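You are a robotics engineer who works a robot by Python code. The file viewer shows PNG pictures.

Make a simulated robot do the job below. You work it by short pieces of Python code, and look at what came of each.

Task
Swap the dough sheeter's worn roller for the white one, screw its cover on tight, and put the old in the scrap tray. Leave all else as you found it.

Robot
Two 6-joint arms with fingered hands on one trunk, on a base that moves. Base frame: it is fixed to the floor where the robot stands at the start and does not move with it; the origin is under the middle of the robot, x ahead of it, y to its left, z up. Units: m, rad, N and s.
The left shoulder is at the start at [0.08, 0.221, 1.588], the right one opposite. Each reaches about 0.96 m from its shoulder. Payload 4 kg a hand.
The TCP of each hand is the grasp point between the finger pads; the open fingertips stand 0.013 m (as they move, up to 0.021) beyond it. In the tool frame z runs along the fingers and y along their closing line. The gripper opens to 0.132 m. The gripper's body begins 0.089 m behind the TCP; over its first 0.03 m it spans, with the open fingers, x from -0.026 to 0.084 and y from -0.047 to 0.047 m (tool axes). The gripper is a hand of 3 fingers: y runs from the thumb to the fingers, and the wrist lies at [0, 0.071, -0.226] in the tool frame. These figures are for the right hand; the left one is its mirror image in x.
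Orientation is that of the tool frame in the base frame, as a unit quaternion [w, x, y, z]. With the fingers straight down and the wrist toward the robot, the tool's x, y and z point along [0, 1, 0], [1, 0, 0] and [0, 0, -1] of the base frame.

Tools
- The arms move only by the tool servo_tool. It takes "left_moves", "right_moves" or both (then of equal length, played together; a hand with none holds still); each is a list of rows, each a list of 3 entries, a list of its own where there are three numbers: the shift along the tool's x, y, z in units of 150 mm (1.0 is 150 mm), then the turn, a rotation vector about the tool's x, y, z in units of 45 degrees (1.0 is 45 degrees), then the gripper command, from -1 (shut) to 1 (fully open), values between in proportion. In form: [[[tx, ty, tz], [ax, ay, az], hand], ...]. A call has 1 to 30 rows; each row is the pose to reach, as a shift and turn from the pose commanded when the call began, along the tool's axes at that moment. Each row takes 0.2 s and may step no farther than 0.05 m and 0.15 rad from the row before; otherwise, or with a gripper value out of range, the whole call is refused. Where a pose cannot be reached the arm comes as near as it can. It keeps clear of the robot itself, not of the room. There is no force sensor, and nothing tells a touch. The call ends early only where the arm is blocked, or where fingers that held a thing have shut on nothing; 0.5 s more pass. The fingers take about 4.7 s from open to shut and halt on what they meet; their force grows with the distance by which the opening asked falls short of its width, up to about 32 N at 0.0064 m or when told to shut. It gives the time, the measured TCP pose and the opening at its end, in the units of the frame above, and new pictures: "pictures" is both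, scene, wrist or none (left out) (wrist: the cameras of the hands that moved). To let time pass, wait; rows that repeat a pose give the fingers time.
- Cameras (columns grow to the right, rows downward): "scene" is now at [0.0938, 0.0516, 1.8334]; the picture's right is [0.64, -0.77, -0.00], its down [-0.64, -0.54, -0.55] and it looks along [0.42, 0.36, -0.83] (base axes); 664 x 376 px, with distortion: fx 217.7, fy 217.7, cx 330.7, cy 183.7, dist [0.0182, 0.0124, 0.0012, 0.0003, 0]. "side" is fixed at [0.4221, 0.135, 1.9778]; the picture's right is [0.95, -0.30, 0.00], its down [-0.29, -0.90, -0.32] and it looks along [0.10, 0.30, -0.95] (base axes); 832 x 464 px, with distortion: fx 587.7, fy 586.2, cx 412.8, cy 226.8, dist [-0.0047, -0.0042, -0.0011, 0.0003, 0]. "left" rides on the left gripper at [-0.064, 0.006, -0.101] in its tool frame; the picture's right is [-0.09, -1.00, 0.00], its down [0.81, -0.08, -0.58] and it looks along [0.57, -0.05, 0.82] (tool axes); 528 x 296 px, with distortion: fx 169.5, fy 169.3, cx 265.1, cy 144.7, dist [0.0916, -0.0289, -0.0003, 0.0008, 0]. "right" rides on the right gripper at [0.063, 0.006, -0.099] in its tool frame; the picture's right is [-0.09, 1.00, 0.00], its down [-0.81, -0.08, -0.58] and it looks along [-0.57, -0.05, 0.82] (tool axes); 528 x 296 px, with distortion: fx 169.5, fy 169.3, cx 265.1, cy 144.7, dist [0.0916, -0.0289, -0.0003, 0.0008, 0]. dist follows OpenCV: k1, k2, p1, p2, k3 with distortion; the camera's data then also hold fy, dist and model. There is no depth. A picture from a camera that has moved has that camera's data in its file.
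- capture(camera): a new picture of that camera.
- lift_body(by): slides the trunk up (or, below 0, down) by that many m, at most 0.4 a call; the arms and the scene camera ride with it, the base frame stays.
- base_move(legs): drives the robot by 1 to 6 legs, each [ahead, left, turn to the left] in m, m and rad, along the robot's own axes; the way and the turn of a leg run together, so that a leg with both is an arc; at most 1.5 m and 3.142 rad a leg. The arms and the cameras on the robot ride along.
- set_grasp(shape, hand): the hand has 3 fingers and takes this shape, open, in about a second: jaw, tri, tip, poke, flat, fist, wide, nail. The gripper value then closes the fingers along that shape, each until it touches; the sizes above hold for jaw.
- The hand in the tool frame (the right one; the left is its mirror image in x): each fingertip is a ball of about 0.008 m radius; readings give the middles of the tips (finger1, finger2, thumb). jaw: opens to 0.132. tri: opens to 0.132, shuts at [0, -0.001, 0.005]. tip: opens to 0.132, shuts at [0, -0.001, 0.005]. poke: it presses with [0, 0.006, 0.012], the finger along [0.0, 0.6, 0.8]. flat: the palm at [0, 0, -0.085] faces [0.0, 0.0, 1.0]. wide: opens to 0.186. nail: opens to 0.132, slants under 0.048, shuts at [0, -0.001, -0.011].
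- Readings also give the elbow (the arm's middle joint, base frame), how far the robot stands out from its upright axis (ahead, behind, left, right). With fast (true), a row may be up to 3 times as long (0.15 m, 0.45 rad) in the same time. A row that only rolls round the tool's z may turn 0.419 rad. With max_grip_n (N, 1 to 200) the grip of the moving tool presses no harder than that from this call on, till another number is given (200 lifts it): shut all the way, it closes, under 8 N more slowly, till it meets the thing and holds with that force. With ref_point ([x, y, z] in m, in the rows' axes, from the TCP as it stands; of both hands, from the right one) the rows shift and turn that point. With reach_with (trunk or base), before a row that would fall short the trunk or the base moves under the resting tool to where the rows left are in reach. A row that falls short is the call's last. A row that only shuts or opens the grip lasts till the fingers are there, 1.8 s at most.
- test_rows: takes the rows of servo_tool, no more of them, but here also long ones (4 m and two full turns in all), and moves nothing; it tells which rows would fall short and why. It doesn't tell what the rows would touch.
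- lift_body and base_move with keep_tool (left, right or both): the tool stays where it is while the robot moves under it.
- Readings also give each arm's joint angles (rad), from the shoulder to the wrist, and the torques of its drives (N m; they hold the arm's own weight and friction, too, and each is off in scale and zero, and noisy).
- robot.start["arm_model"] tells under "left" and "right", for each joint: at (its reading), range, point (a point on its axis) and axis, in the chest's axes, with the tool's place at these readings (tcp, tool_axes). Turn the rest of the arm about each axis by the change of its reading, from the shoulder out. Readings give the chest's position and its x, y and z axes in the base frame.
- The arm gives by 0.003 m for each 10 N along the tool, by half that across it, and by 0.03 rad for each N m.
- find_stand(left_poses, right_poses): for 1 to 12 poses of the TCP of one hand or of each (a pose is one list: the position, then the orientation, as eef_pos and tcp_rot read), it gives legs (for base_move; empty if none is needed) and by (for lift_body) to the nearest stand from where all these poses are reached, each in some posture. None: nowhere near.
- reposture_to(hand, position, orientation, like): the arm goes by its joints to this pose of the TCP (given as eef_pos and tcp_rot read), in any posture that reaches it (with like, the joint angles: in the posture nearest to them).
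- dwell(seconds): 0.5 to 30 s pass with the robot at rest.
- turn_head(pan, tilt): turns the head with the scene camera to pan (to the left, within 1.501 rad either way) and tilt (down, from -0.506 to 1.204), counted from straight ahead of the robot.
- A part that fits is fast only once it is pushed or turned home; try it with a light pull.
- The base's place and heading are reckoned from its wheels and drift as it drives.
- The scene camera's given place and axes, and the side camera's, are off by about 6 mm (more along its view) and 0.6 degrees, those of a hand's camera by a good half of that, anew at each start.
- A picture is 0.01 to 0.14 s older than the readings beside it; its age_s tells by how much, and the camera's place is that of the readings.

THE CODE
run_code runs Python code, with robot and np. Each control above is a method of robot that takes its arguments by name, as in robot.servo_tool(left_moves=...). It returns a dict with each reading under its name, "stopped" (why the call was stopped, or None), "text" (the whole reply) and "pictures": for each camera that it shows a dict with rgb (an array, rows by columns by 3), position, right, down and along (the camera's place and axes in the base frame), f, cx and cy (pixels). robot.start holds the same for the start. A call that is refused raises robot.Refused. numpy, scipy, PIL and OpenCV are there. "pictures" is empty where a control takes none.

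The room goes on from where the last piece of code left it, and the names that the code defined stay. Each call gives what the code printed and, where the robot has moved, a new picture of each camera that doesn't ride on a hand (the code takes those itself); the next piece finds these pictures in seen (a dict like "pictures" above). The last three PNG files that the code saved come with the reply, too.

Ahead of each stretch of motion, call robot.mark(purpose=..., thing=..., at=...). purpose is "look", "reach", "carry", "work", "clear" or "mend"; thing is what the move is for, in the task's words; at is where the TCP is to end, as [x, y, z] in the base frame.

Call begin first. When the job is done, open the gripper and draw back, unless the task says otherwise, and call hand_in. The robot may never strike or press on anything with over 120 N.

Request:
begin()

```text
The code runs in /workdir/runs/start0.
clock: 0.0
left_eef_pos: [0.5299, 0.6845, 1.1748]
left_tcp_rot: [0.0, 0.707, 0.708, -0.002]
left_grip_width: 0.1318
left_shape: jaw
left_fingertips: [[-0.0123, 0.0741, 0.0052], [0.0113, 0.0736, 0.0046], [-0.0003, -0.0753, 0.004]]
left_joint angles: [0.73, 1.307, 0.0, 0.01, -0.459, -1.847, -0.733]
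left_joint torques: [-0.63, 34.19, -0.87, 5.64, -0.33, -0.34, 0.16]
left_elbow: [0.3559, 0.4696, 1.5252]
right_eef_pos: [0.6657, 0.0192, 1.1774]
right_tcp_rot: [-0.001, 0.707, 0.707, -0.001]
right_grip_width: 0.132
right_shape: jaw
right_fingertips: [[0.0119, 0.0733, 0.0057], [-0.0122, 0.0748, 0.0056], [-0.0005, -0.0757, 0.0044]]
right_joint angles: [-0.351, 1.309, 0.0, 0.009, 0.243, -1.974, 0.368]
right_joint torques: [0.66, 22.13, 0.9, 3.33, 0.48, -0.74, 0.31]
right_elbow: [0.4314, -0.0933, 1.5261]
trunk travel left (down, up): [-0.84, 0.0]
robot x, y, heading: [-0.0013, -0.0018, -0.0]
stands out: [0.8, 0.29, 0.741, 0.309]
chest position: [0.0061, 0.0027, 1.5879]
chest axes: [[1.0, 0.0, -0.0038], [0.0, 1.0, -0.0021], [0.0038, 0.0021, 1.0]]
head pan, tilt: [0.7, 0.981]
at 0 s; pictures: scene, side
```

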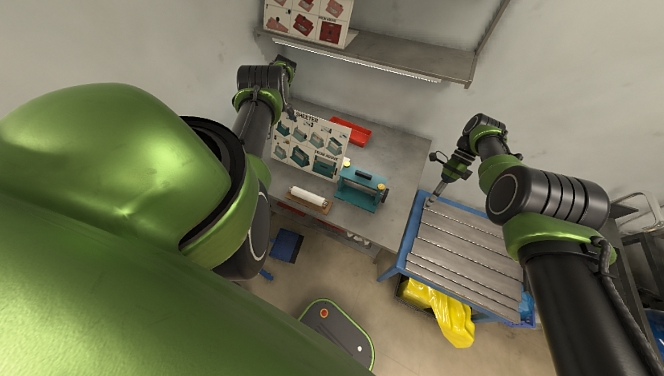

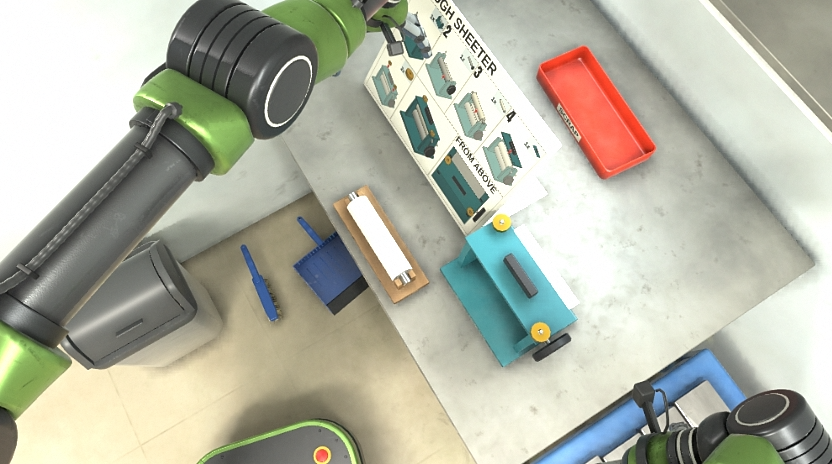

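```python
from PIL import Image
import cv2, json
print(robot.start.keys())
print(robot.start['arm_model'])
P=robot.start['pictures']
for k,v in P.items(): print(k,{a:(b if a!='rgb' else b.shape) for a,b in v.items()})
def crop(p,box,s,name):
    im=Image.fromarray(p['rgb']).crop(box); im=im.resize((int(im.width*s),int(im.height*s)),Image.LANCZOS); im.save(name)
crop(P['side'],(340,0,580,240),5,'a.png')
crop(P['scene'],(260,90,420,230),7,'b.png')
crop(P['side'],(320,170,600,390),4.5,'c.png')
```

```text
dict_keys(['stopped', 'text', 'clock', 'left_eef_pos', 'left_tcp_rot', 'left_grip_width', 'left_shape', 'left_fingertips', 'left_joint angles', 'left_joint torques', 'left_elbow', 'right_eef_pos', 'right_tcp_rot', 'right_grip_width', 'right_shape', 'right_fingertips', 'right_joint angles', 'right_joint torques', 'right_elbow', 'trunk travel left (down, up)', 'robot x, y, heading', 'stands out', 'chest position', 'chest axes', 'head pan, tilt', 'pictures', 'arm_model'])
{'left': {'at': [0.72885, 1.3069, 0.0, 0.00995, -0.45972, -1.84673, -0.73374], 'range': [[-1.8675, 1.8675], [-1.15192, 2.16421], [0.0, 0.0], [0.03491, 2.56563], [-2.86234, 2.86234], [-2.00713, 2.00713], [-3.00197, 3.00197]], 'point': [[0.0735, 0.2172, 0.1045], [0.0739, 0.2174, 0.0009], [0.155, 0.2898, -0.028], [0.3516, 0.4652, -0.0587], [0.4237, 0.5296, -0.1225], [0.5919, 0.6796, -0.1799], [0.5471, 0.6796, -0.2337]], 'axis': [[-0.0038, -0.0021, 1.0], [0.666, -0.746, 0.001], [0.0, 0.0, 0.0], [0.666, -0.746, 0.001], [-0.723, -0.6452, 0.247], [0.5154, -0.7418, -0.429], [0.6397, -0.0001, 0.7686]], 'slides': [False, False, False, False, False, False, False], 'tcp': [0.5221, 0.6798, -0.4058], 'tool_axes': [[-0.0009, 1.0, 0.0009], [1.0, 0.0009, 0.0041], [0.0041, 0.0009, -1.0]]}, 'right': {'at': [-0.35011, 1.30865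, 0.0, 0.00908, 0.24173, -1.97397, 0.36879], 'range': [[-1.8675, 1.8675], [-1.15192, 2.16421], [0.0, 0.0], [0.03491, 2.56563], [-2.86234, 2.86234], [-2.00713, 2.00713], [-3.00197, 3.00197]], 'point': [[0.0735, -0.2244, 0.1036], [0.0739, -0.2242, 0.0], [0.1761, -0.1869, -0.0287], [0.4236, -0.0965, -0.0589], [0.5144, -0.0633, -0.1227], [0.7262, 0.014, -0.1799], [0.6814, 0.0142, -0.2337]], 'axis': [[0.0038, 0.0021, -1.0], [0.3429, -0.9394, -0.0007], [0.0, 0.0, 0.0], [0.3429, -0.9394, -0.0007], [0.9104, 0.3326, -0.2461], [0.2776, -0.9321, -0.2328], [-0.6394, 0.0016, -0.7688]], 'slides': [False, False, False, False, False, False, False], 'tcp': [0.6564, 0.0146, -0.4058], 'tool_axes': [[-0.0005, 1.0, 0.0025], [1.0, 0.0005, 0.0044], [0.0044, 0.0025, -1.0]]}}
scene {'position': array([0.0938, 0.0516, 1.8334]), 'right': array([ 0.6435, -0.7654, -0.0008]), 'down': array([-0.638 , -0.5358, -0.5531]), 'along': array([ 0.4229,  0.3564, -0.8331]), 'f': 217.7, 'cx': 330.7, 'cy': 183.7, 'fy': 217.7, 'dist': array([0.0182, 0.0124, 0.0012, 0.0003, 0.    ]), 'model': 'radial', 'age_s': 0.032, 'rgb': (376, 664, 3)}
right {'position': array([0.6715, 0.0832, 1.2759]), 'right': array([ 0.9957, -0.0924, -0.003 ]), 'down': array([-0.0737, -0.8138,  0.5764]), 'along': array([-0.0558, -0.5738, -0.8171]), 'f': 169.5, 'cx': 265.1, 'cy': 144.7, 'fy': 169.3, 'dist': array([ 0.0916, -0.0289, -0.0003,  0.0008,  0.    ]), 'model': 'radial', 'age_s': 0.042, 'rgb': (296, 528, 3)}
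left {'position': array([0.5376, 0.6207, 1.2749]), 'right': array([-0.9956, -0.0932,  0.0045]), 'down': array([-0.0739,  0.8171,  0.5718]), 'along': array([-0.057 ,  0.569 , -0.8204]), 'f': 169.5, 'cx': 265.1, 'cy': 144.7, 'fy': 169.3, 'dist': array([ 0.0916, -0.0289, -0.0003,  0.0008,  0.    ]), 'model': 'radial', 'age_s': 0.046, 'rgb': (296, 528, 3)}
side {'position': array([0.4221, 0.135 , 1.9778]), 'right': array([ 0.9537, -0.3008,  0.    ]), 'down': array([-0.2851, -0.9038, -0.3193]), 'along': array([ 0.0961,  0.3045, -0.9477]), 'f': 587.7, 'cx': 412.8, 'cy': 226.8, 'fy': 586.2, 'dist': array([-0.0047, -0.0042, -0.0011,  0.0003,  0.    ]), 'model': 'radial', 'age_s': 0.068, 'rgb': (464, 832, 3)}
at 0 s; pictures: a.png, b.png, c.png
```

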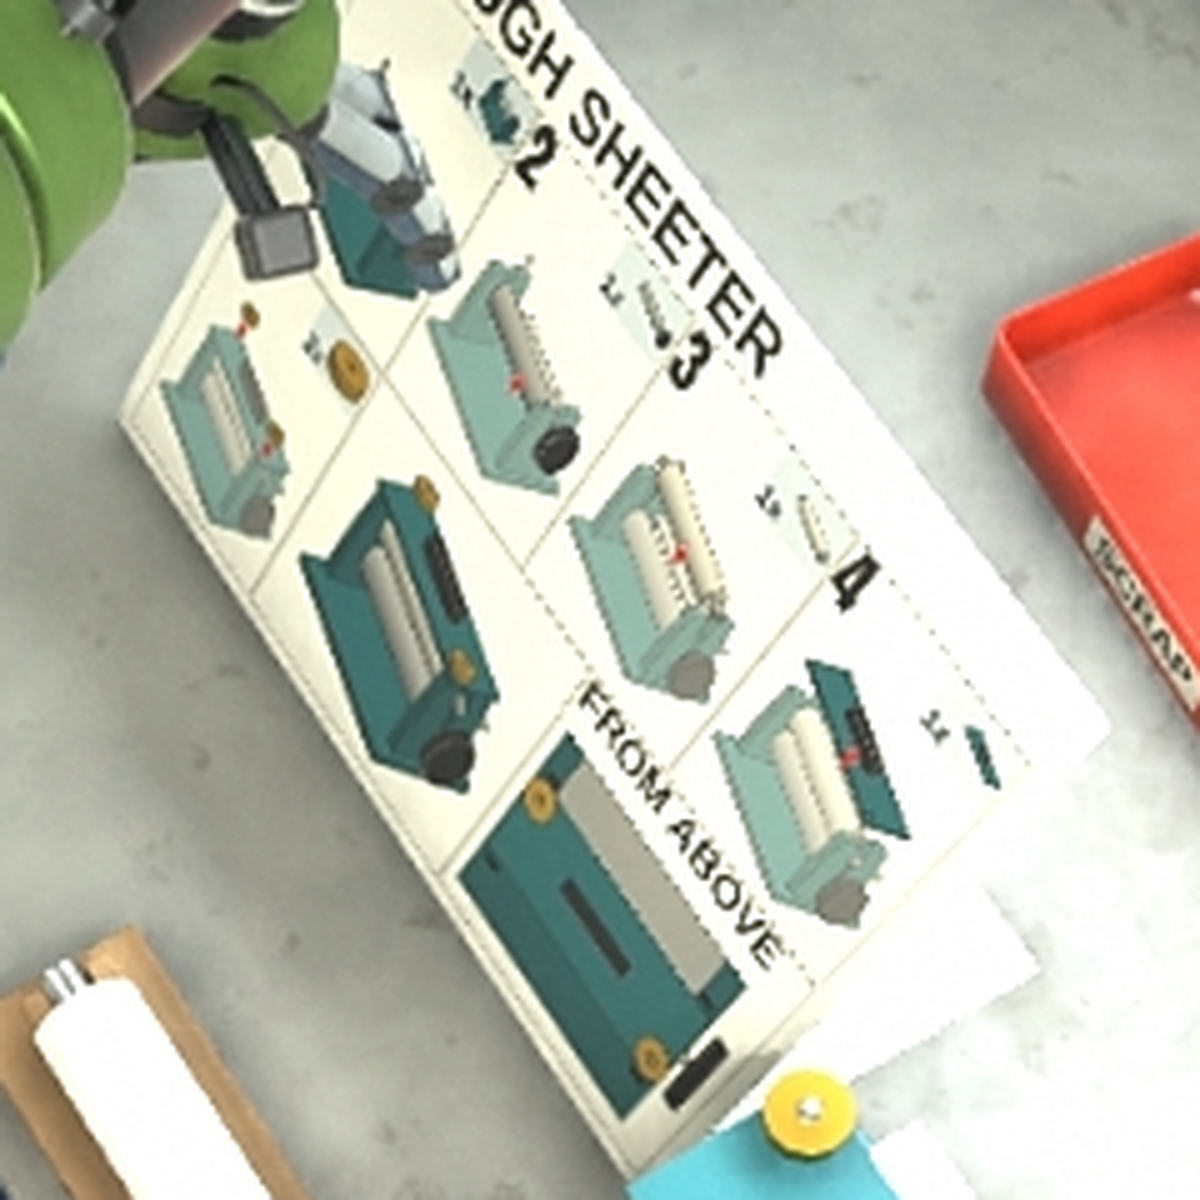

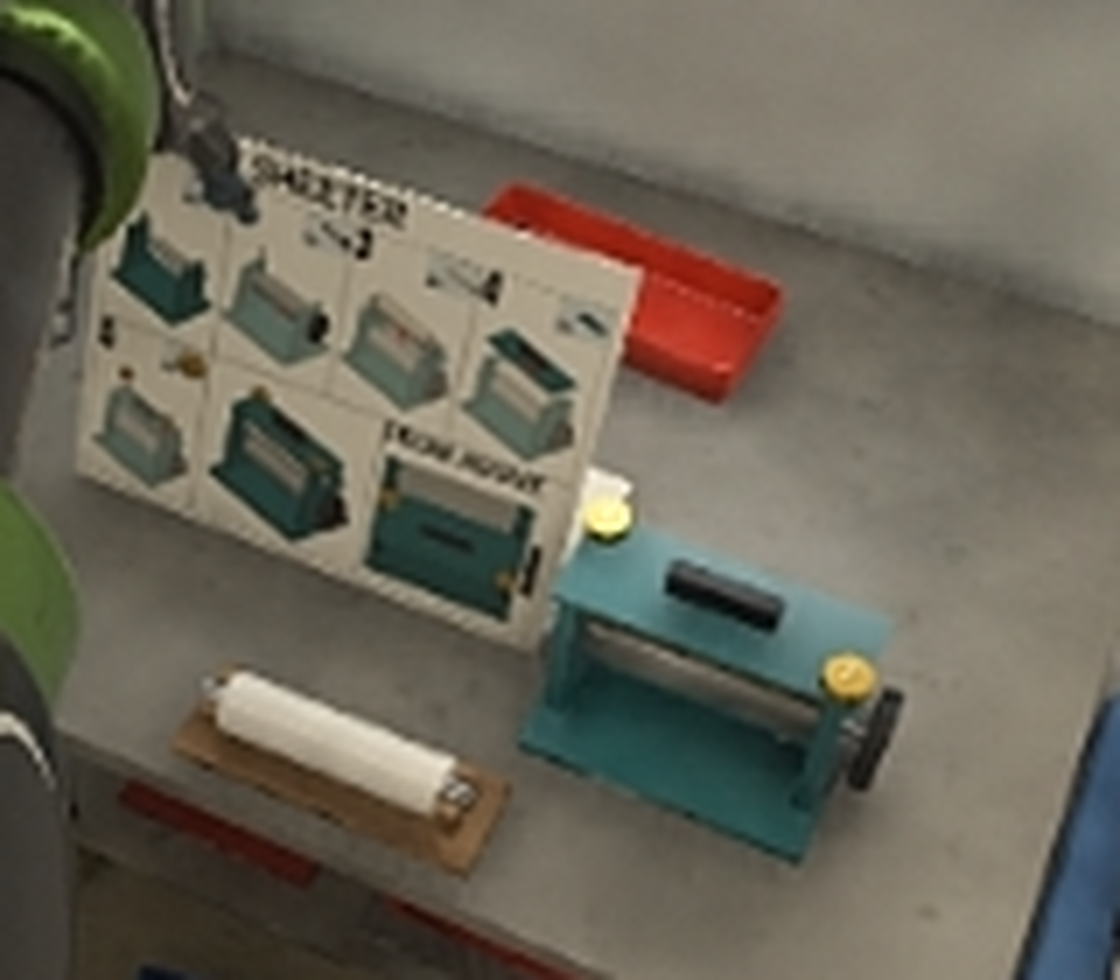

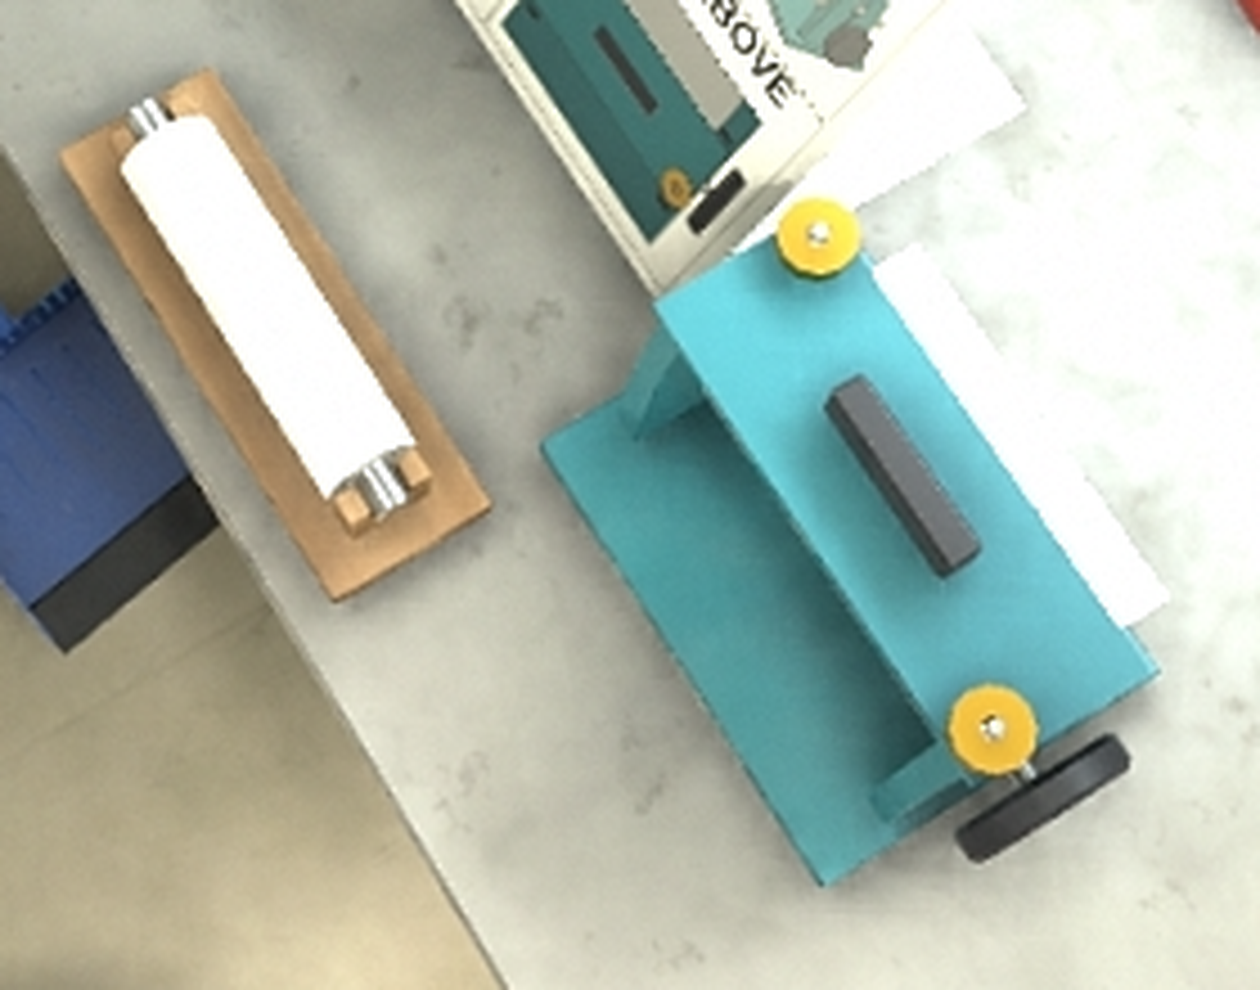

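```python
from scipy.spatial.transform import Rotation as Rot
def K(p): return np.array([[p['f'],0,p['cx']],[0,p.get('fy',p['f']),p['cy']],[0,0,1.]])
def Rc(p): return np.stack([p['right'],p['down'],p['along']],1)
def ray(p,u,v):
    x=cv2.undistortPointsIter(np.array([[[u,v]]],float),K(p),np.array(p['dist']),None,None,(3,100,1e-9))[0,0]
    d=Rc(p)@np.array([x[0],x[1],1]); return np.array(p['position']),d/np.linalg.norm(d)
def proj(p,X):
    X=np.atleast_2d(np.array(X,float)); c=(X-p['position'])@Rc(p)
    return cv2.projectPoints(c,np.zeros(3),np.zeros(3),K(p),np.array(p['dist']))[0][:,0]
def atz(p,u,v,z):
    o,d=ray(p,u,v); return o+d*(z-o[2])/d[2]
def tri(obs):
    A=np.zeros((3,3));b=np.zeros(3);rs=[]
    for p,u,v in obs:
        o,d=ray(p,u,v);M=np.eye(3)-np.outer(d,d);A+=M;b+=M@o;rs.append((o,M))
    X=np.linalg.solve(A,b); return X,[round(float(np.linalg.norm(M@(X-o))),4) for o,M in rs]
np.set_printoptions(precision=4,suppress=True)
S=P['side'];C=P['scene']
def cs(x,y): return (320+(x+.5)/4.5-.5,170+(y+.5)/4.5-.5)
def cb(x,y): return (260+(x+.5)/7-.5,90+(y+.5)/7-.5)
pts={'nutA':((818,236),(607,515)),'nutB':((992,728),(848,675)),'covNL':((655,303),(553,586)),'covFR':((1160,672),(893,622)),'baseNL':((541,445),(520,743)),'baseNR':((823,884),(800,860)),
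'board1':((335,600),(466,875)),'board2':((492,507),(512,787)),'board3':((60,153),(173,742)),'handle1':((845,392),(678,570)),'handle2':((962,560),(778,607)),'rollEndR':((385,500),(466,795)),'rollEndL':((143,108),(208,684))}
for k,(a,b) in pts.items(): print(k,*tri([(S,*cs(*a)),(C,*cb(*b))]))
for k,a,b in [('tray1',(656,150),(783,285)),('tray2',(586,45),(513,183)),('cardTR',(562,145),(642,268)),('cardBL',(364,84),(75,470))]: print(k,*tri([(S,*a),(C,*cb(*b))]))
crop(P['left'],(0,0,528,296),2.5,'a.png');crop(P['right'],(0,0,528,296),2.5,'b.png');crop(P['scene'],(0,0,664,376),2.2,'c.png')
```

```text
nutA [0.6742 0.4259 0.9808] [0.0103, 0.0103]
nutB [0.6692 0.2209 0.9812] [0.009, 0.009]
covNL [0.6046 0.4202 0.9732] [0.0094, 0.0094]
covFR [0.7453 0.225  0.955 ] [0.0106, 0.0106]
baseNL [0.5618 0.4133 0.8207] [0.0088, 0.0088]
baseNR [0.6154 0.1926 0.8249] [0.0089, 0.0089]
board1 [0.4526 0.3742 0.8157] [0.0087, 0.0087]
board2 [0.5323 0.3954 0.8123] [0.0098, 0.0098]
board3 [0.3904 0.6145 0.8247] [0.0098, 0.0098]
handle1 [0.6608 0.3575 0.9892] [0.0075, 0.0075]
handle2 [0.6786 0.2839 0.9915] [0.0101, 0.0101]
rollEndR [0.4847 0.4007 0.8611] [0.0087, 0.0087]
rollEndL [0.4327 0.6112 0.859 ] [0.0106, 0.0106]
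tray1 [1.0634 0.5135 0.8703] [0.0145, 0.0145]
tray2 [1.0445 0.816  0.8363] [0.0136, 0.0136]
cardTR [0.7894 0.4924 1.0926] [0.0105, 0.0105]
cardBL [0.5325 0.8892 0.8064] [0.0137, 0.0137]
at 0 s; pictures: a.png, b.png, c.png
```

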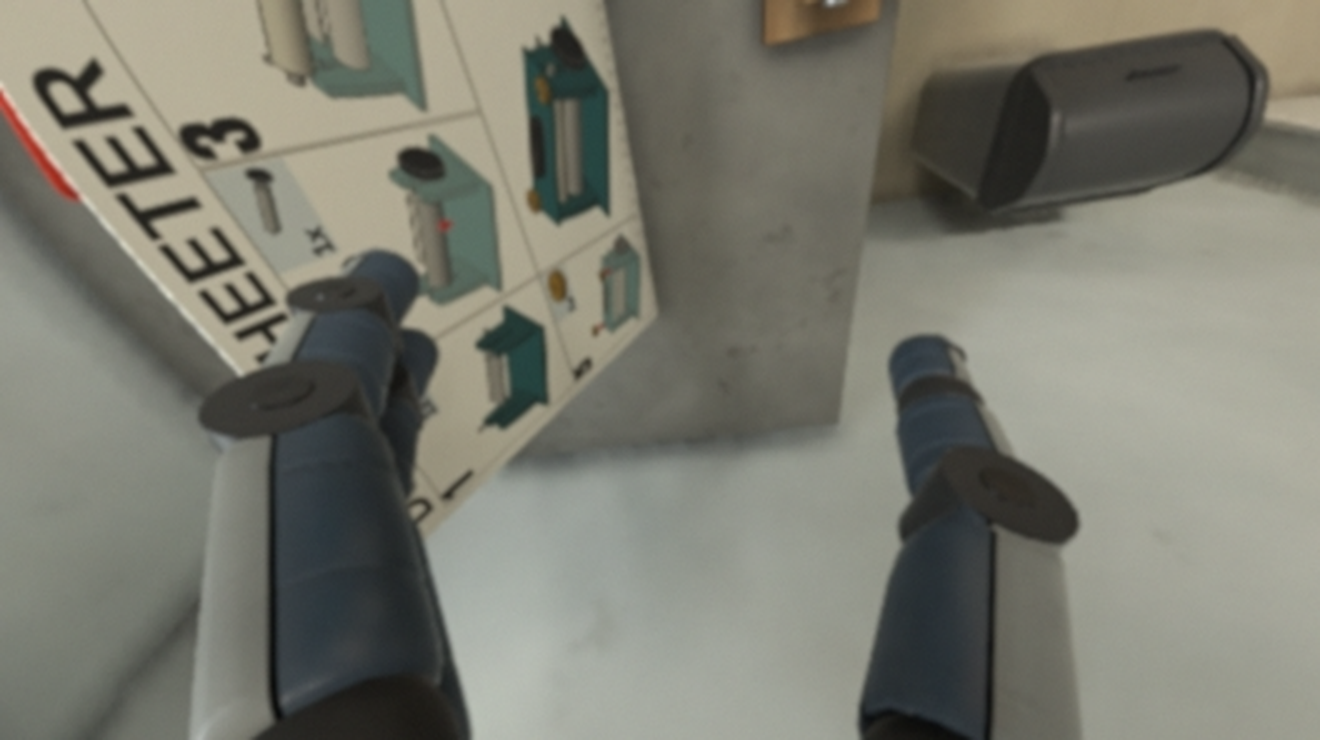

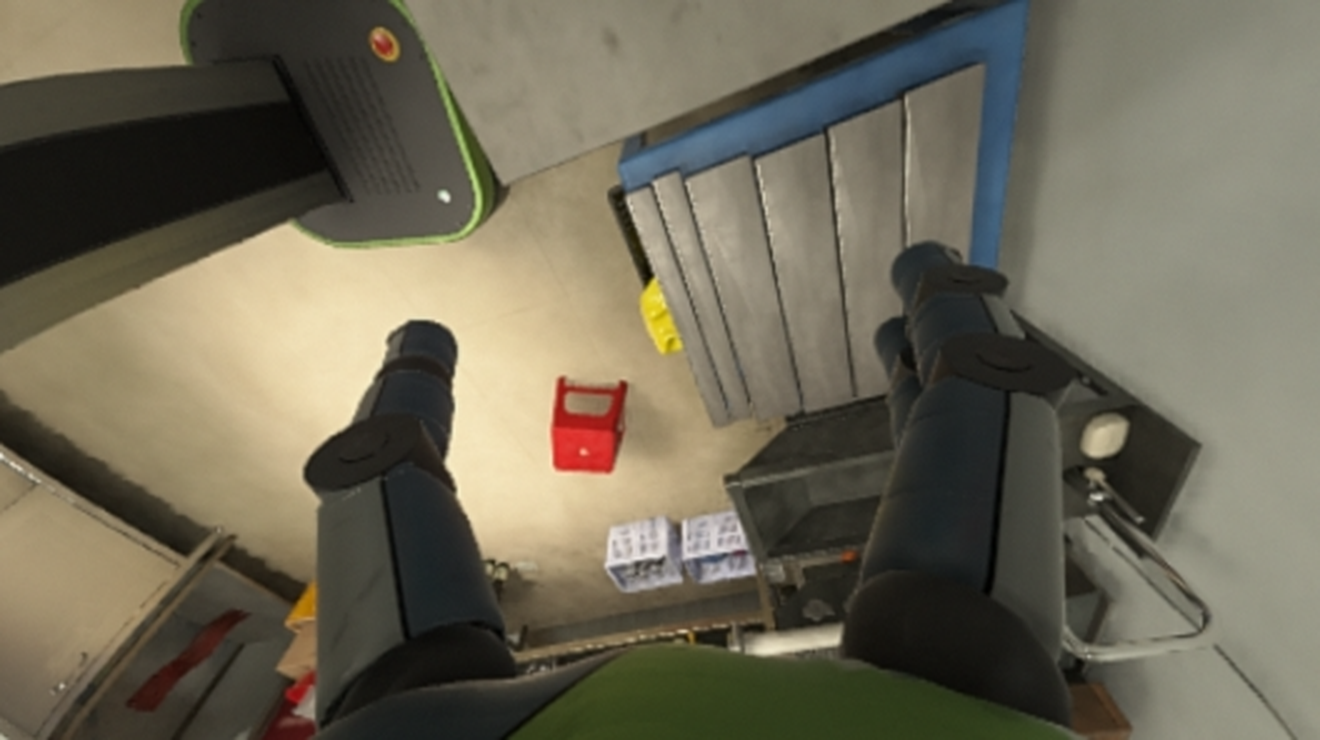

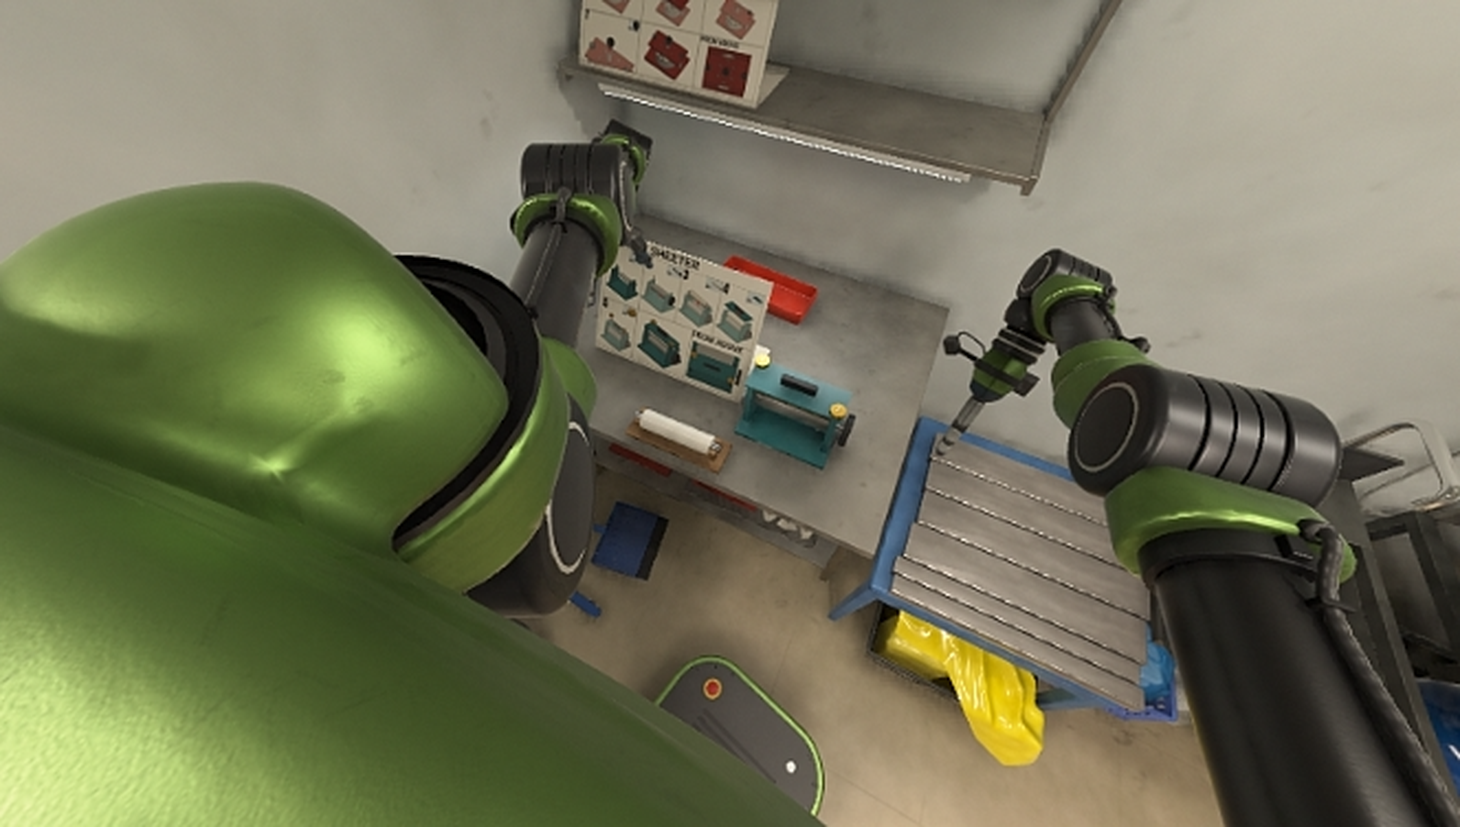

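```python
from PIL import ImageDraw
def gcrop(p,box,s,name,step=10,marks=None,gain=1.0,gamma=1.0):
    a=p['rgb'].astype(float)/255; a=np.clip((a*gain)**gamma,0,1)
    im=Image.fromarray((a*255).astype(np.uint8)).crop(box); im=im.resize((int(im.width*s),int(im.height*s)),Image.BICUBIC)
    d=ImageDraw.Draw(im)
    for x in range((box[0]//step+1)*step,box[2],step):
        X=(x-box[0]+.5)*s; d.line([X,0,X,8],fill=(255,0,255)); d.text((X+2,8),str(x),fill=(255,0,255))
        for y in range((box[1]//step+1)*step,box[3],step):
            Y=(y-box[1]+.5)*s; d.rectangle([X-1,Y-1,X,Y],fill=(255,0,255))
    for y in range((box[1]//step+1)*step,box[3],step):
        Y=(y-box[1]+.5)*s; d.line([0,Y,8,Y],fill=(255,0,255)); d.text((10,Y-5),str(y),fill=(255,0,255))
    if marks is not None:
        for (x,y) in marks:
            X=(x-box[0]+.5)*s;Y=(y-box[1]+.5)*s; d.ellipse([X-2,Y-2,X+2,Y+2],fill=(255,0,0))
    im.save(name)
def TR(r,h):
    q=r[h+'_tcp_rot']; return np.array(r[h+'_eef_pos']),Rot.from_quat([q[1],q[2],q[3],q[0]]).as_matrix()
def tips(r,h):
    t,R=TR(r,h); return t+np.array(r[h+'_fingertips'])@R.T
st=robot.start
gcrop(S,(350,0,470,100),10,'a.png',marks=proj(S,tips(st,'left')))
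gcrop(C,(250,80,450,260),6,'b.png',marks=proj(C,np.vstack([tips(st,'left'),tips(st,'right')])),gain=1.3)
gcrop(S,(500,0,832,300),4,'c.png',step=20,gamma=3)
print(proj(S,tips(st,'left')),proj(C,np.vstack([tips(st,'left'),tips(st,'right')])))
```

```text
[[420.1779  53.821 ]
 [415.4412  41.8959]
 [328.4659  71.2889]] [[298.5133 119.6994]
 [294.7354 117.4325]
 [271.7473 136.1928]
 [446.3966 174.5108]
 [452.9059 177.6452]
 [431.6235 203.1226]]
at 0 s; pictures: a.png, b.png, c.png
```

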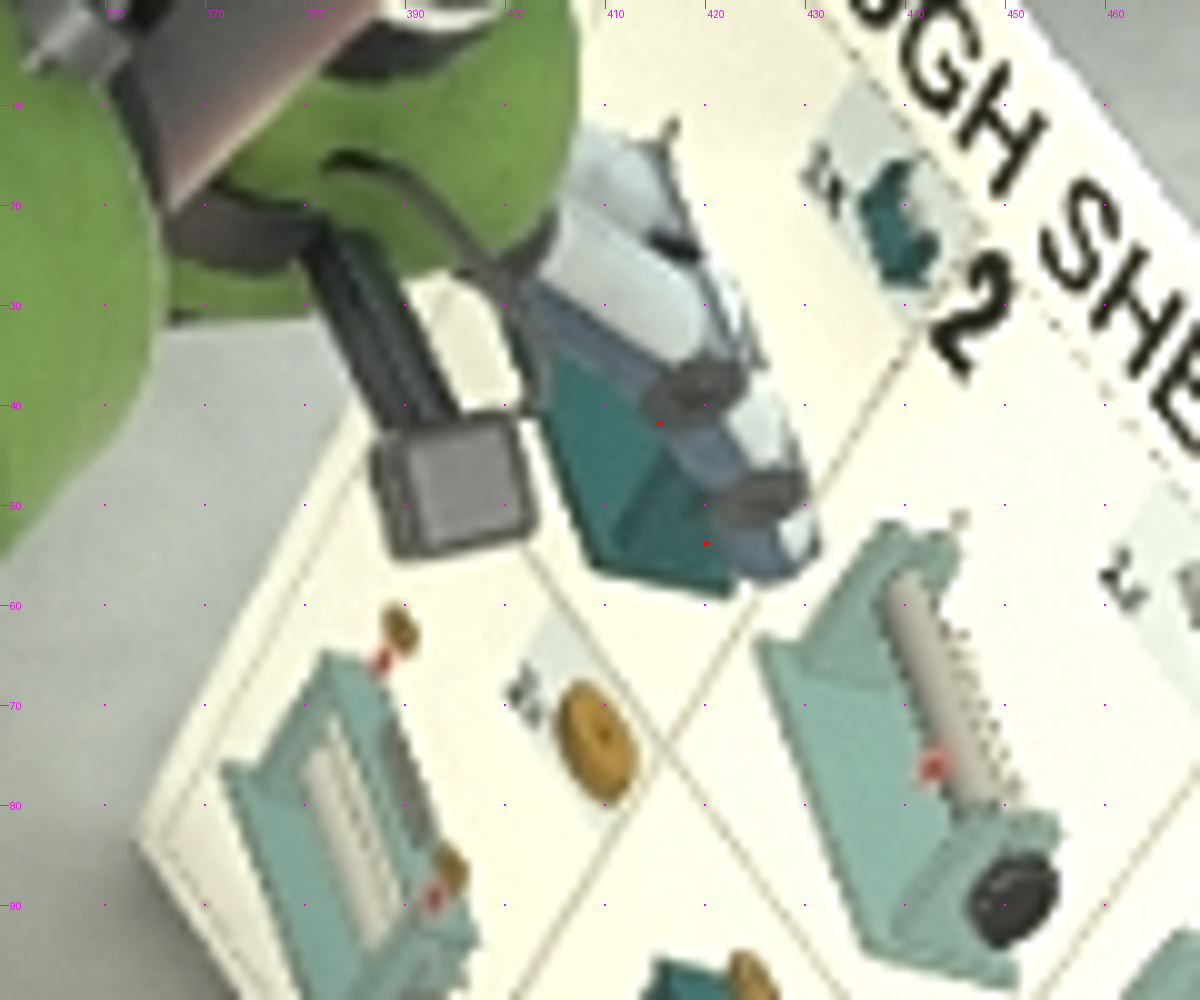

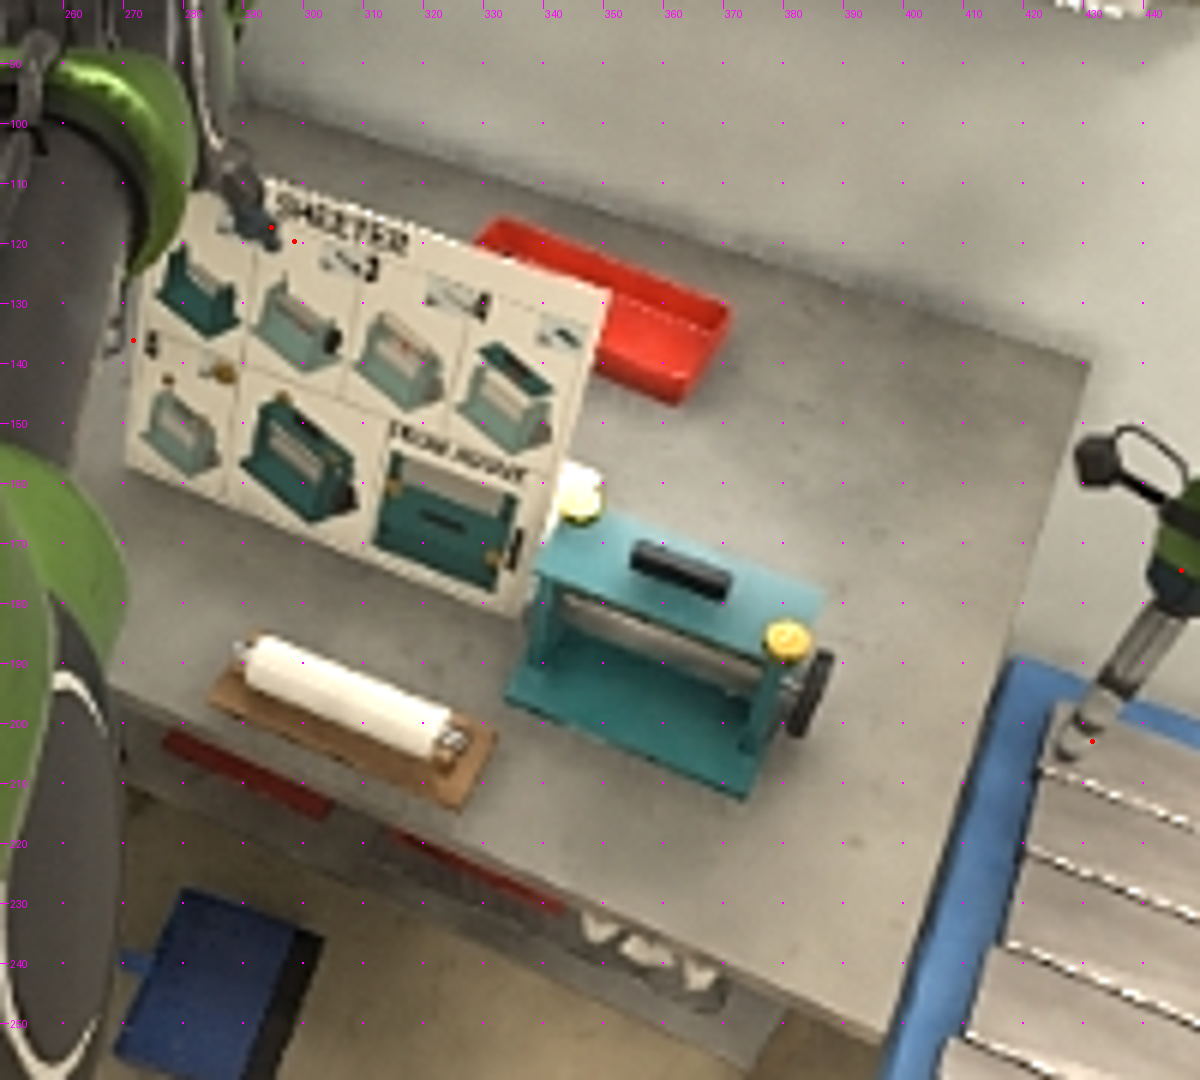

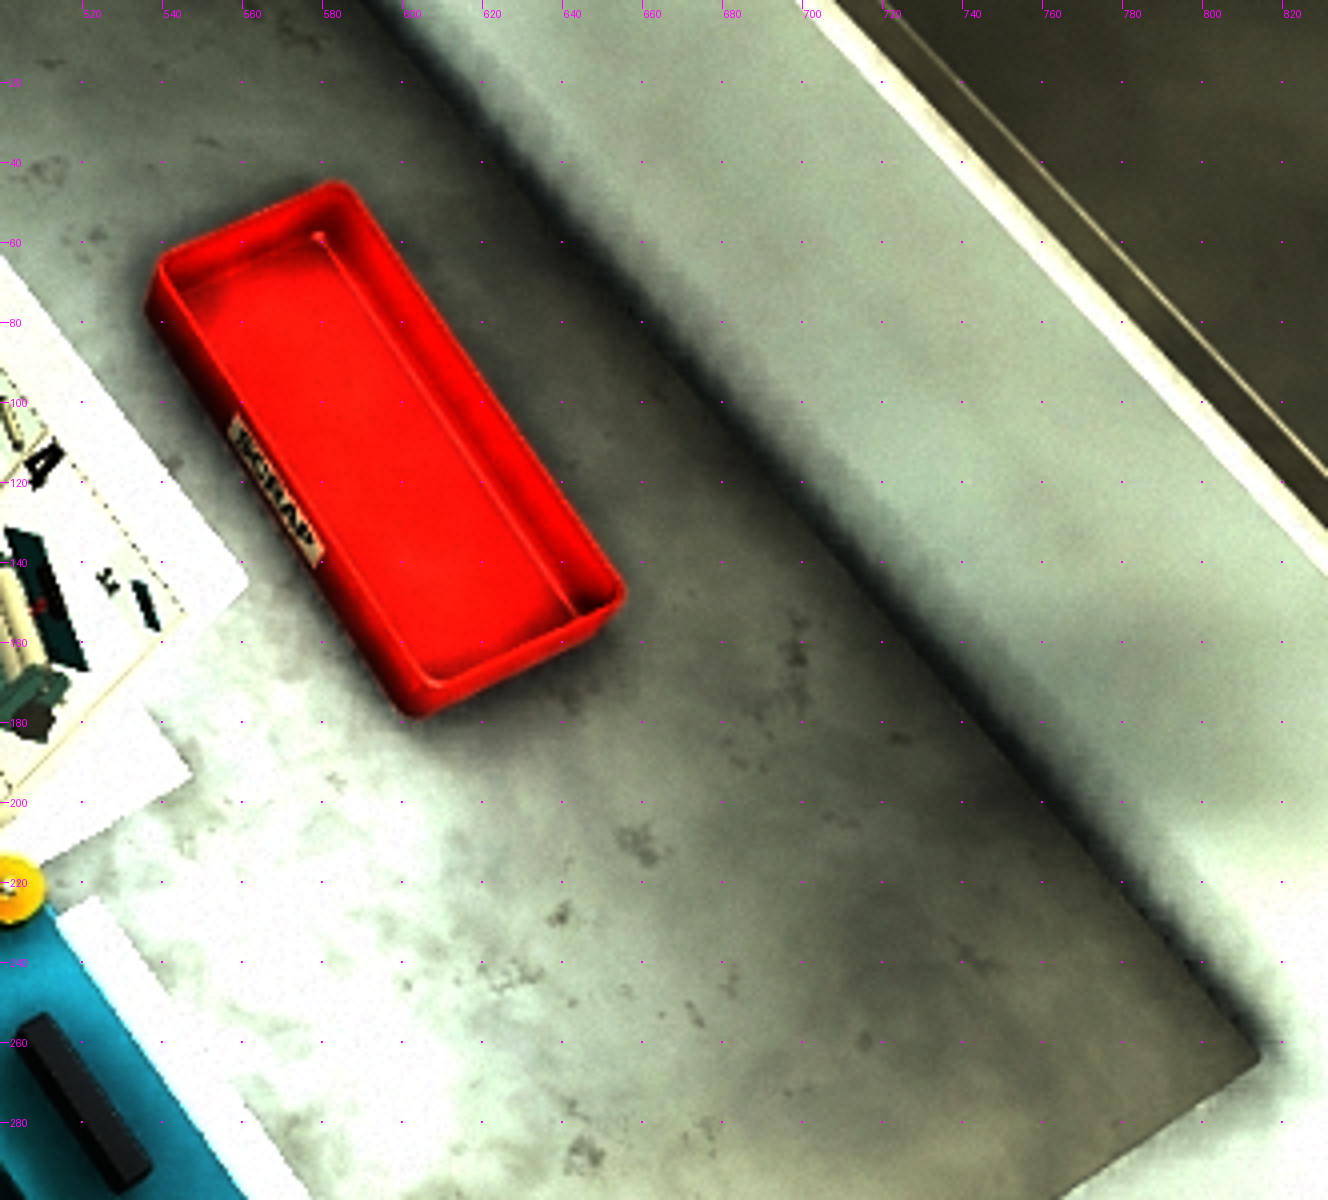

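```python
from scipy.optimize import least_squares
CAL={k:np.zeros(6) for k in ['side','scene','left','right']}
for k in P: P[k]['cam']=k
def cor(p,cal=None):
    c=(cal or CAL)[p['cam']]; R=Rc(p); U,_,Vt=np.linalg.svd(R); R=U@Vt
    R2=R@Rot.from_rotvec(c[:3]).as_matrix(); q=dict(p); q['position']=p['position']+R@c[3:]; q['right'],q['down'],q['along']=R2.T; return q
def bundle(obs,known,extra=None,verbose=True):
    names=sorted({o[0] for o in obs}-set(known)); cams=list(CAL)
    X0=[tri([(cor(o[1]),*o[2]) for o in obs if o[0]==n])[0] for n in names]
    x0=np.concatenate([CAL[c] for c in cams]+X0)
    def un(x): return {c:x[6*i:6*i+6] for i,c in enumerate(cams)},{**known,**{n:x[24+3*i:27+3*i] for i,n in enumerate(names)}}
    def f(x):
        cal,X=un(x); r=[]; cache={}
        for o in obs:
            if id(o[1]) not in cache: cache[id(o[1])]=cor(o[1],cal)
            r+=list((proj(cache[id(o[1])],X[o[0]])[0]-o[2])/(o[3] if len(o)>3 else 0.7))
        for c in cams:
            s=1 if c in('side','scene') else .6
            r+=list(cal[c][:3]/(0.008*s))+list(cal[c][3:]/(np.array([.005,.005,.008])*s))
        if extra: r+=list(extra(X))
        return np.array(r)
    s=least_squares(f,x0,loss='soft_l1',f_scale=2,x_scale=0.01); cal,X=un(s.x)
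    if verbose:
        r=f(s.x)
        for i,o in enumerate(obs):
            if np.abs(r[2*i:2*i+2]).max()>2: print('res',o[0],o[1]['cam'],r[2*i:2*i+2])
        for c in cams: print(c,cal[c])
    return cal,X
L0=P['left'];R0=P['right']
def h(x,y,s=2.5): return ((x+.5)/s-.5,(y+.5)/s-.5)
tl=tips(st,'left');tr_=tips(st,'right')
known={'l1':tl[0],'l2':tl[1],'lt':tl[2],'r1':tr_[0],'r2':tr_[1],'rt':tr_[2]}
obs=[('l1',S,(426,53),1),('l1',C,(294.3,119.3)),('lt',C,(267.8,137),1),('rt',C,(427.8,203.5)),
('l1',L0,h(385,285),1.5),('lt',L0,h(925,368),1.5),('r1',R0,h(927,275),1.5),('rt',R0,h(422,352),1.5),
('g1',L0,h(535,275)),('g1',S,(415.5,74)),('g1',C,(289.5,141.3)),('g2',L0,h(480,113)),('g2',S,(444.2,113)),('g2',C,(306.5,146)),
('cardBL',L0,h(660,315)),('cardBL',S,(363,84)),('cardBL',C,(270.3,157)),('board4',L0,h(765,45)),('board4',S,cs(210,68)),('board3',L0,h(880,20)),
('cardTR',S,(561.7,144.5)),('cardTR',C,(351.3,128)),('tabFR',S,(814.5,264)),('tabFR',C,(431,140)),('trayFR',S,(655,147)),('trayFR',C,(371.3,130.7)),('trayFL',S,(585,45)),('trayFL',C,(333,115.6)),('trayNRb',S,(603,178.5)),('trayNRb',C,(362.5,147)),
('cardBR',S,cs(652,292),2),('cardBR',C,(335.5,182.5))]
for k,(a,b) in pts.items():
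    if k[:4] not in('hand',): obs+=[(k,S,cs(*a)),(k,C,cb(*b))]
cal,X=bundle(obs,known); CAL.update(cal)
for k,v in X.items(): print(k,v)
```

```text
res g1 scene [ 0.6808 -2.0207]
side [-0.0024 -0.0059  0.     -0.0026 -0.0007  0.0016]
scene [ 0.0023  0.013   0.0049  0.0029 -0.0007  0.0027]
left [ 0.0004  0.0018 -0.002   0.0002 -0.0028 -0.0006]
right [-0.0005  0.0001 -0.0014 -0.      0.0016 -0.0086]
l1 [0.604  0.6723 1.1694]
l2 [0.6035 0.6959 1.17  ]
lt [0.4546 0.6841 1.171 ]
r1 [0.739  0.0311 1.1715]
r2 [0.7405 0.007  1.1716]
rt [0.59   0.0187 1.1732]
baseNL [0.5488 0.3935 0.8732]
baseNR [0.6007 0.1836 0.872 ]
board1 [0.4449 0.3565 0.8682]
board2 [0.521  0.3759 0.8645]
board3 [0.386  0.5851 0.8766]
board4 [0.4617 0.6049 0.8733]
cardBL [0.519  0.8354 0.8708]
cardBR [0.6183 0.4412 0.8709]
cardTR [0.7687 0.4704 1.1266]
covFR [0.7271 0.2138 0.9926]
covNL [0.5912 0.401  1.0139]
g1 [0.6129 0.7481 0.9913]
g2 [0.6384 0.6545 0.9857]
nutA [0.658  0.4059 1.0211]
nutB [0.6539 0.2111 1.0175]
rollEndL [0.427  0.5799 0.9114]
rollEndR [0.4757 0.382  0.9102]
tabFR [1.2557 0.1845 0.856 ]
trayFL [0.9939 0.7598 0.9086]
trayFR [1.0332 0.4937 0.9102]
trayNRb [0.9276 0.4758 0.8649]
at 0 s; pictures: none, as the robot has not moved
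```

```python
def plane(p,a,b):
    o,d1=ray(p,*a);_,d2=ray(p,*b);n=np.cross(d1,d2);return o,n/np.linalg.norm(n)
def onplane(p,uv,pl):
    o,d=ray(p,*uv);return o+d*((pl[0]-o)@pl[1])/(d@pl[1])
Sc,Cc=cor(S),cor(C)
th=np.radians(14.2);U=np.array([np.cos(th),np.sin(th),0]);V=np.array([-np.sin(th),np.cos(th),0])
def uv(X): return np.array([X@U,X@V,X[2]])
pl=plane(Sc,(703,0),(832,138))
for a in [(600,88),(968,178)]: print('light',uv(onplane(Cc,h(*a,2.2),pl)))
pl=plane(Sc,(720,0),(832,118))
for a in [(565,62),(1035,175)]: print('shelf',uv(onplane(Cc,h(*a,2.2),pl)))
for a in [cs(0,145),cs(508,990),(475,463),(814.5,264),(525,463)]: print('edge',uv(atz(Sc,*a,0.865)))
for a in [(539,63),(585,44),(656,147),(606,172)]: print('tray',uv(atz(Sc,*a,0.91)),atz(Sc,*a,0.91))
for k in X: print(k,uv(X[k]))
for a in [(200,463),(240,437),(325,419),(355,440),(360,463)]: print('base',atz(Sc,*a,0.25))
print(tri([(Sc,322,455),(Cc,324,313),(cor(R0),*h(384,43))]))
for a in [(660,700),(710,657),(740,667),(810,740),(825,790)]: print('base',atz(Cc,*h(*a,2.2),0.25))
AM=st['arm_model']
def fk(hand,q,full=False):
    m=AM[hand];R=np.eye(3);t=np.zeros(3);ax=[];pt=[]
    for i in range(7):
        a=np.array(m['axis'][i]);p=np.array(m['point'][i]); ax.append(R@a);pt.append(R@p+t)
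        if i==2: continue
        Ri=Rot.from_rotvec(a/np.linalg.norm(a)*(q[i]-m['at'][i])).as_matrix()
        t=R@(p-Ri@p)+t;R=R@Ri
    T=R@np.array(m['tcp'])+t;Rt=R@np.array(m['tool_axes']).T
    return (T,Rt,np.array(ax),np.array(pt)) if full else (T,Rt)
def ik(hand,T,Rt,q0,n=60):
    m=AM[hand];lo,hi=np.array(m['range']).T;q=np.clip(np.array(q0,float),lo,hi)
    for _ in range(n):
        t,R,ax,pt=fk(hand,q,True);e=np.r_[T-t,0.3*Rot.from_matrix(Rt@R.T).as_rotvec()]
        if np.linalg.norm(e)<2e-4: return q,True
        J=np.vstack([np.cross(ax,t-pt).T,0.3*ax.T]);dq=J.T@np.linalg.solve(J@J.T+1e-4*np.eye(6),e)
        dq*=min(1,0.4/np.abs(dq).max());q=np.clip(q+dq,lo,hi)
    return q,False
def Rdown(yaw): # yaw deg: direction of tool y in base
    a=np.radians(yaw);y=np.array([np.cos(a),np.sin(a),0]);z=np.array([0,0,-1.]);return np.stack([np.cross(y,z),y,z],1)
print(fk('right',st['right_joint angles']))
```

```text
light [1.0435 0.7726 1.3332]
light [ 1.0409 -0.018   1.3349]
shelf [1.015  0.8275 1.3814]
shelf [ 1.0243 -0.1133  1.3726]
edge [0.4975 0.4941 0.865 ]
edge [0.496  0.0628 0.865 ]
edge [ 0.4929 -0.0823  0.865 ]
edge [ 1.2559 -0.1281  0.865 ]
edge [ 0.5677 -0.1284  0.865 ]
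tray [1.0397 0.5074 0.91  ] [0.8835 0.7469 0.91  ]
tray [1.1505 0.4942 0.91  ] [0.9941 0.7614 0.91  ]
tray [1.1245 0.2243 0.91  ] [1.0352 0.4933 0.91  ]
tray [1.0062 0.2335 0.91  ] [0.9182 0.4732 0.91  ]
l1 [0.7505 0.5036 1.1694]
l2 [0.7557 0.5266 1.17  ]
lt [0.6085 0.5517 1.171 ]
r1 [ 0.724  -0.1511  1.1715]
r2 [ 0.7196 -0.1749  1.1716]
rt [ 0.5765 -0.1266  1.1732]
baseNL [0.6285 0.2468 0.8732]
baseNR [0.6273 0.0306 0.872 ]
board1 [0.5187 0.2365 0.8682]
board2 [0.5973 0.2366 0.8645]
board3 [0.5177 0.4725 0.8766]
board4 [0.596  0.4732 0.8733]
cardBL [0.708  0.6825 0.8708]
cardBR [0.7076 0.2761 0.8709]
cardTR [0.8606 0.2675 1.1266]
covFR [0.7574 0.0289 0.9926]
covNL [0.6715 0.2437 1.0139]
g1 [0.7777 0.5749 0.9913]
g2 [0.7795 0.4779 0.9857]
nutA [0.7374 0.2321 1.0211]
nutB [0.6857 0.0442 1.0175]
rollEndL [0.5562 0.4574 0.9114]
rollEndR [0.5549 0.2536 0.9102]
tabFR [ 1.2625 -0.1292  0.856 ]
trayFL [1.1499 0.4928 0.9086]
trayFR [1.1227 0.2252 0.9102]
trayNRb [1.016  0.2338 0.8649]
base [-0.1781  0.2123  0.25  ]
base [-0.0587  0.246   0.25  ]
base [0.179  0.2218 0.25  ]
base [0.2441 0.1433 0.25  ]
base [0.2411 0.0819 0.25  ]
(array([0.1477, 0.1343, 0.2566]), [0.0015, 0.0036, 0.0051])
base [0.0338 0.2298 0.25  ]
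base [0.2019 0.1904 0.25  ]
base [0.2378 0.1069 0.25  ]
base [ 0.2252 -0.1433  0.25  ]
base [ 0.1645 -0.229   0.25  ]
(array([ 0.6562,  0.0155, -0.4056]), array([[-0.0017,  1.    ,  0.0042],
       [ 1.    ,  0.0017,  0.0042],
       [ 0.0042,  0.0042, -1.    ]]))
at 0 s; pictures: none, as the robot has not moved
```

```python
for a in [(335,313),(369,289),(294,265),(275,322),(245,245)]: print('floor',uv(atz(Sc,*a,0.01)))
print('tab left',uv(atz(cor(L0),*h(838,425),0.865)),'wallfoot',uv(atz(Sc,230,236,0)))
print('lower shelf?',[uv(atz(Cc,375,258,z)) for z in (0.,0.15,0.3,0.5)])
def xy(u,v,z): return u*U+v*V+np.array([0,0,z])
def chest(stand,zc=1.5879):
    u,v,hd=stand; a=th+np.radians(hd); Rz=Rot.from_euler('z',a).as_matrix()
    return xy(u,v,zc)+Rz@np.array([0.0074,0.0045,0]),Rz@np.array(st['chest axes']).T
def ikw(hand,T,R,q0,ch): return ik(hand,ch[1].T@(T-ch[0]),ch[1].T@R,q0)
def sweep(hand,T,ch,yaws):
    out=[];q=None
    for y in yaws:
        ok=False
        for q0 in ([q] if q is not None else [])+[[0,0.6,0,0.9,0,-1.2,s] for s in (-2.5,-1,0,1,2.5)]:
            qq,ok=ikw(hand,T,Rdown(y),q0,ch)
            if ok: q=qq;break
        out.append(qq if ok else None)
    return out
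yaws=np.arange(-190,191,10)
for stand in [(0.136,0.056,0),(0.12,0.0,0),(0.12,0.04,0),(0.15,0.0,0),(0.10,0.03,-7),(0.08,0.03,-14.2)]:
    print(stand)
    for n in ['nutA','nutB']:
        T=X[n].copy();T[2]=1.018
        o=sweep('left',T,chest(stand),yaws); print(n,''.join('#' if a is not None else '.' for a in o),'minpitch',min(a[5] for a in o if a is not None).round(2),'minelbow',min(a[3] for a in o if a is not None).round(2))
o=sweep('left',T,chest((0.12,0.04,0)),yaws)
for y,a in zip(yaws[::2],o[::2]): print(y,a)
```

```text
floor [0.3921 0.4717 0.01  ]
floor [0.5312 0.4829 0.01  ]
floor [0.353  0.6923 0.01  ]
floor [0.2056 0.5507 0.01  ]
floor [0.2407 0.8465 0.01  ]
tab left [0.5064 0.8811 0.865 ] wallfoot [0.2093 0.9085 0.    ]
lower shelf? [array([ 0.7107, -0.1078,  0.    ]), array([ 0.6612, -0.0969,  0.15  ]), array([ 0.6118, -0.086 ,  0.3   ]), array([ 0.5458, -0.0715,  0.5   ])]
(0.136, 0.056, 0)
nutA ##.############...........############. minpitch -1.97 minelbow 1.05
nutB .############...........############.## minpitch -1.98 minelbow 1.03
(0.12, 0.0, 0)
nutA ##..############..........############. minpitch -1.97 minelbow 0.93
nutB ..###########...........############..# minpitch -2.0 minelbow 1.07
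(0.12, 0.04, 0)
nutA ##.#############.........#############. minpitch -2.0 minelbow 0.89
nutB .#############.........#############.## minpitch -2.01 minelbow 0.94
(0.15, 0.0, 0)
nutA ##..###########............###########. minpitch -1.95 minelbow 1.16
nutB .############............###########.## minpitch -2.0 minelbow 1.24
(0.1, 0.03, -7)
nutA ##.#############..........############. minpitch -1.99 minelbow 0.97
nutB .############...........############.## minpitch -1.99 minelbow 1.07
(0.08, 0.03, -14.2)
nutA ##..############..........############. minpitch -1.99 minelbow 1.01
nutB .############............###########.## minpitch -1.97 minelbow 1.16
-190 None
-170 [-0.4742  0.227   0.      1.4901 -0.2889 -1.0771 -2.6879]
-150 [-0.5172  0.2655  0.      1.4372 -0.5101 -1.217  -2.2893]
-130 [-0.5451  0.324   0.      1.3541 -0.644  -1.4026 -1.9512]
-110 [-0.5557  0.3957  0.      1.2475 -0.6979 -1.5997 -1.6489]
-90 [-0.5498  0.4736  0.      1.1259 -0.6793 -1.7855 -1.355 ]
-70 [-0.53    0.5506  0.      1.0002 -0.591  -1.9433 -1.0483]
-50 None
-30 None
-10 None
10 None
30 None
50 [-0.3148  0.551   0.      0.9993  0.5909 -1.9429  1.0482]
70 [-0.295   0.4741  0.      1.125   0.6792 -1.7851  1.3549]
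90 [-0.289   0.3962  0.      1.2467  0.6978 -1.5994  1.6487]
110 [-0.2995  0.3244  0.      1.3534  0.644  -1.4024  1.9509]
130 [-0.3273  0.2658  0.      1.4367  0.5101 -1.2169  2.2889]
150 [-0.3702  0.2272  0.      1.4898  0.289  -1.077   2.6875]
170 None
190 [-0.4742  0.227   0.      1.4901 -0.2889 -1.0771 -2.6879]
at 0 s; pictures: none, as the robot has not moved
```

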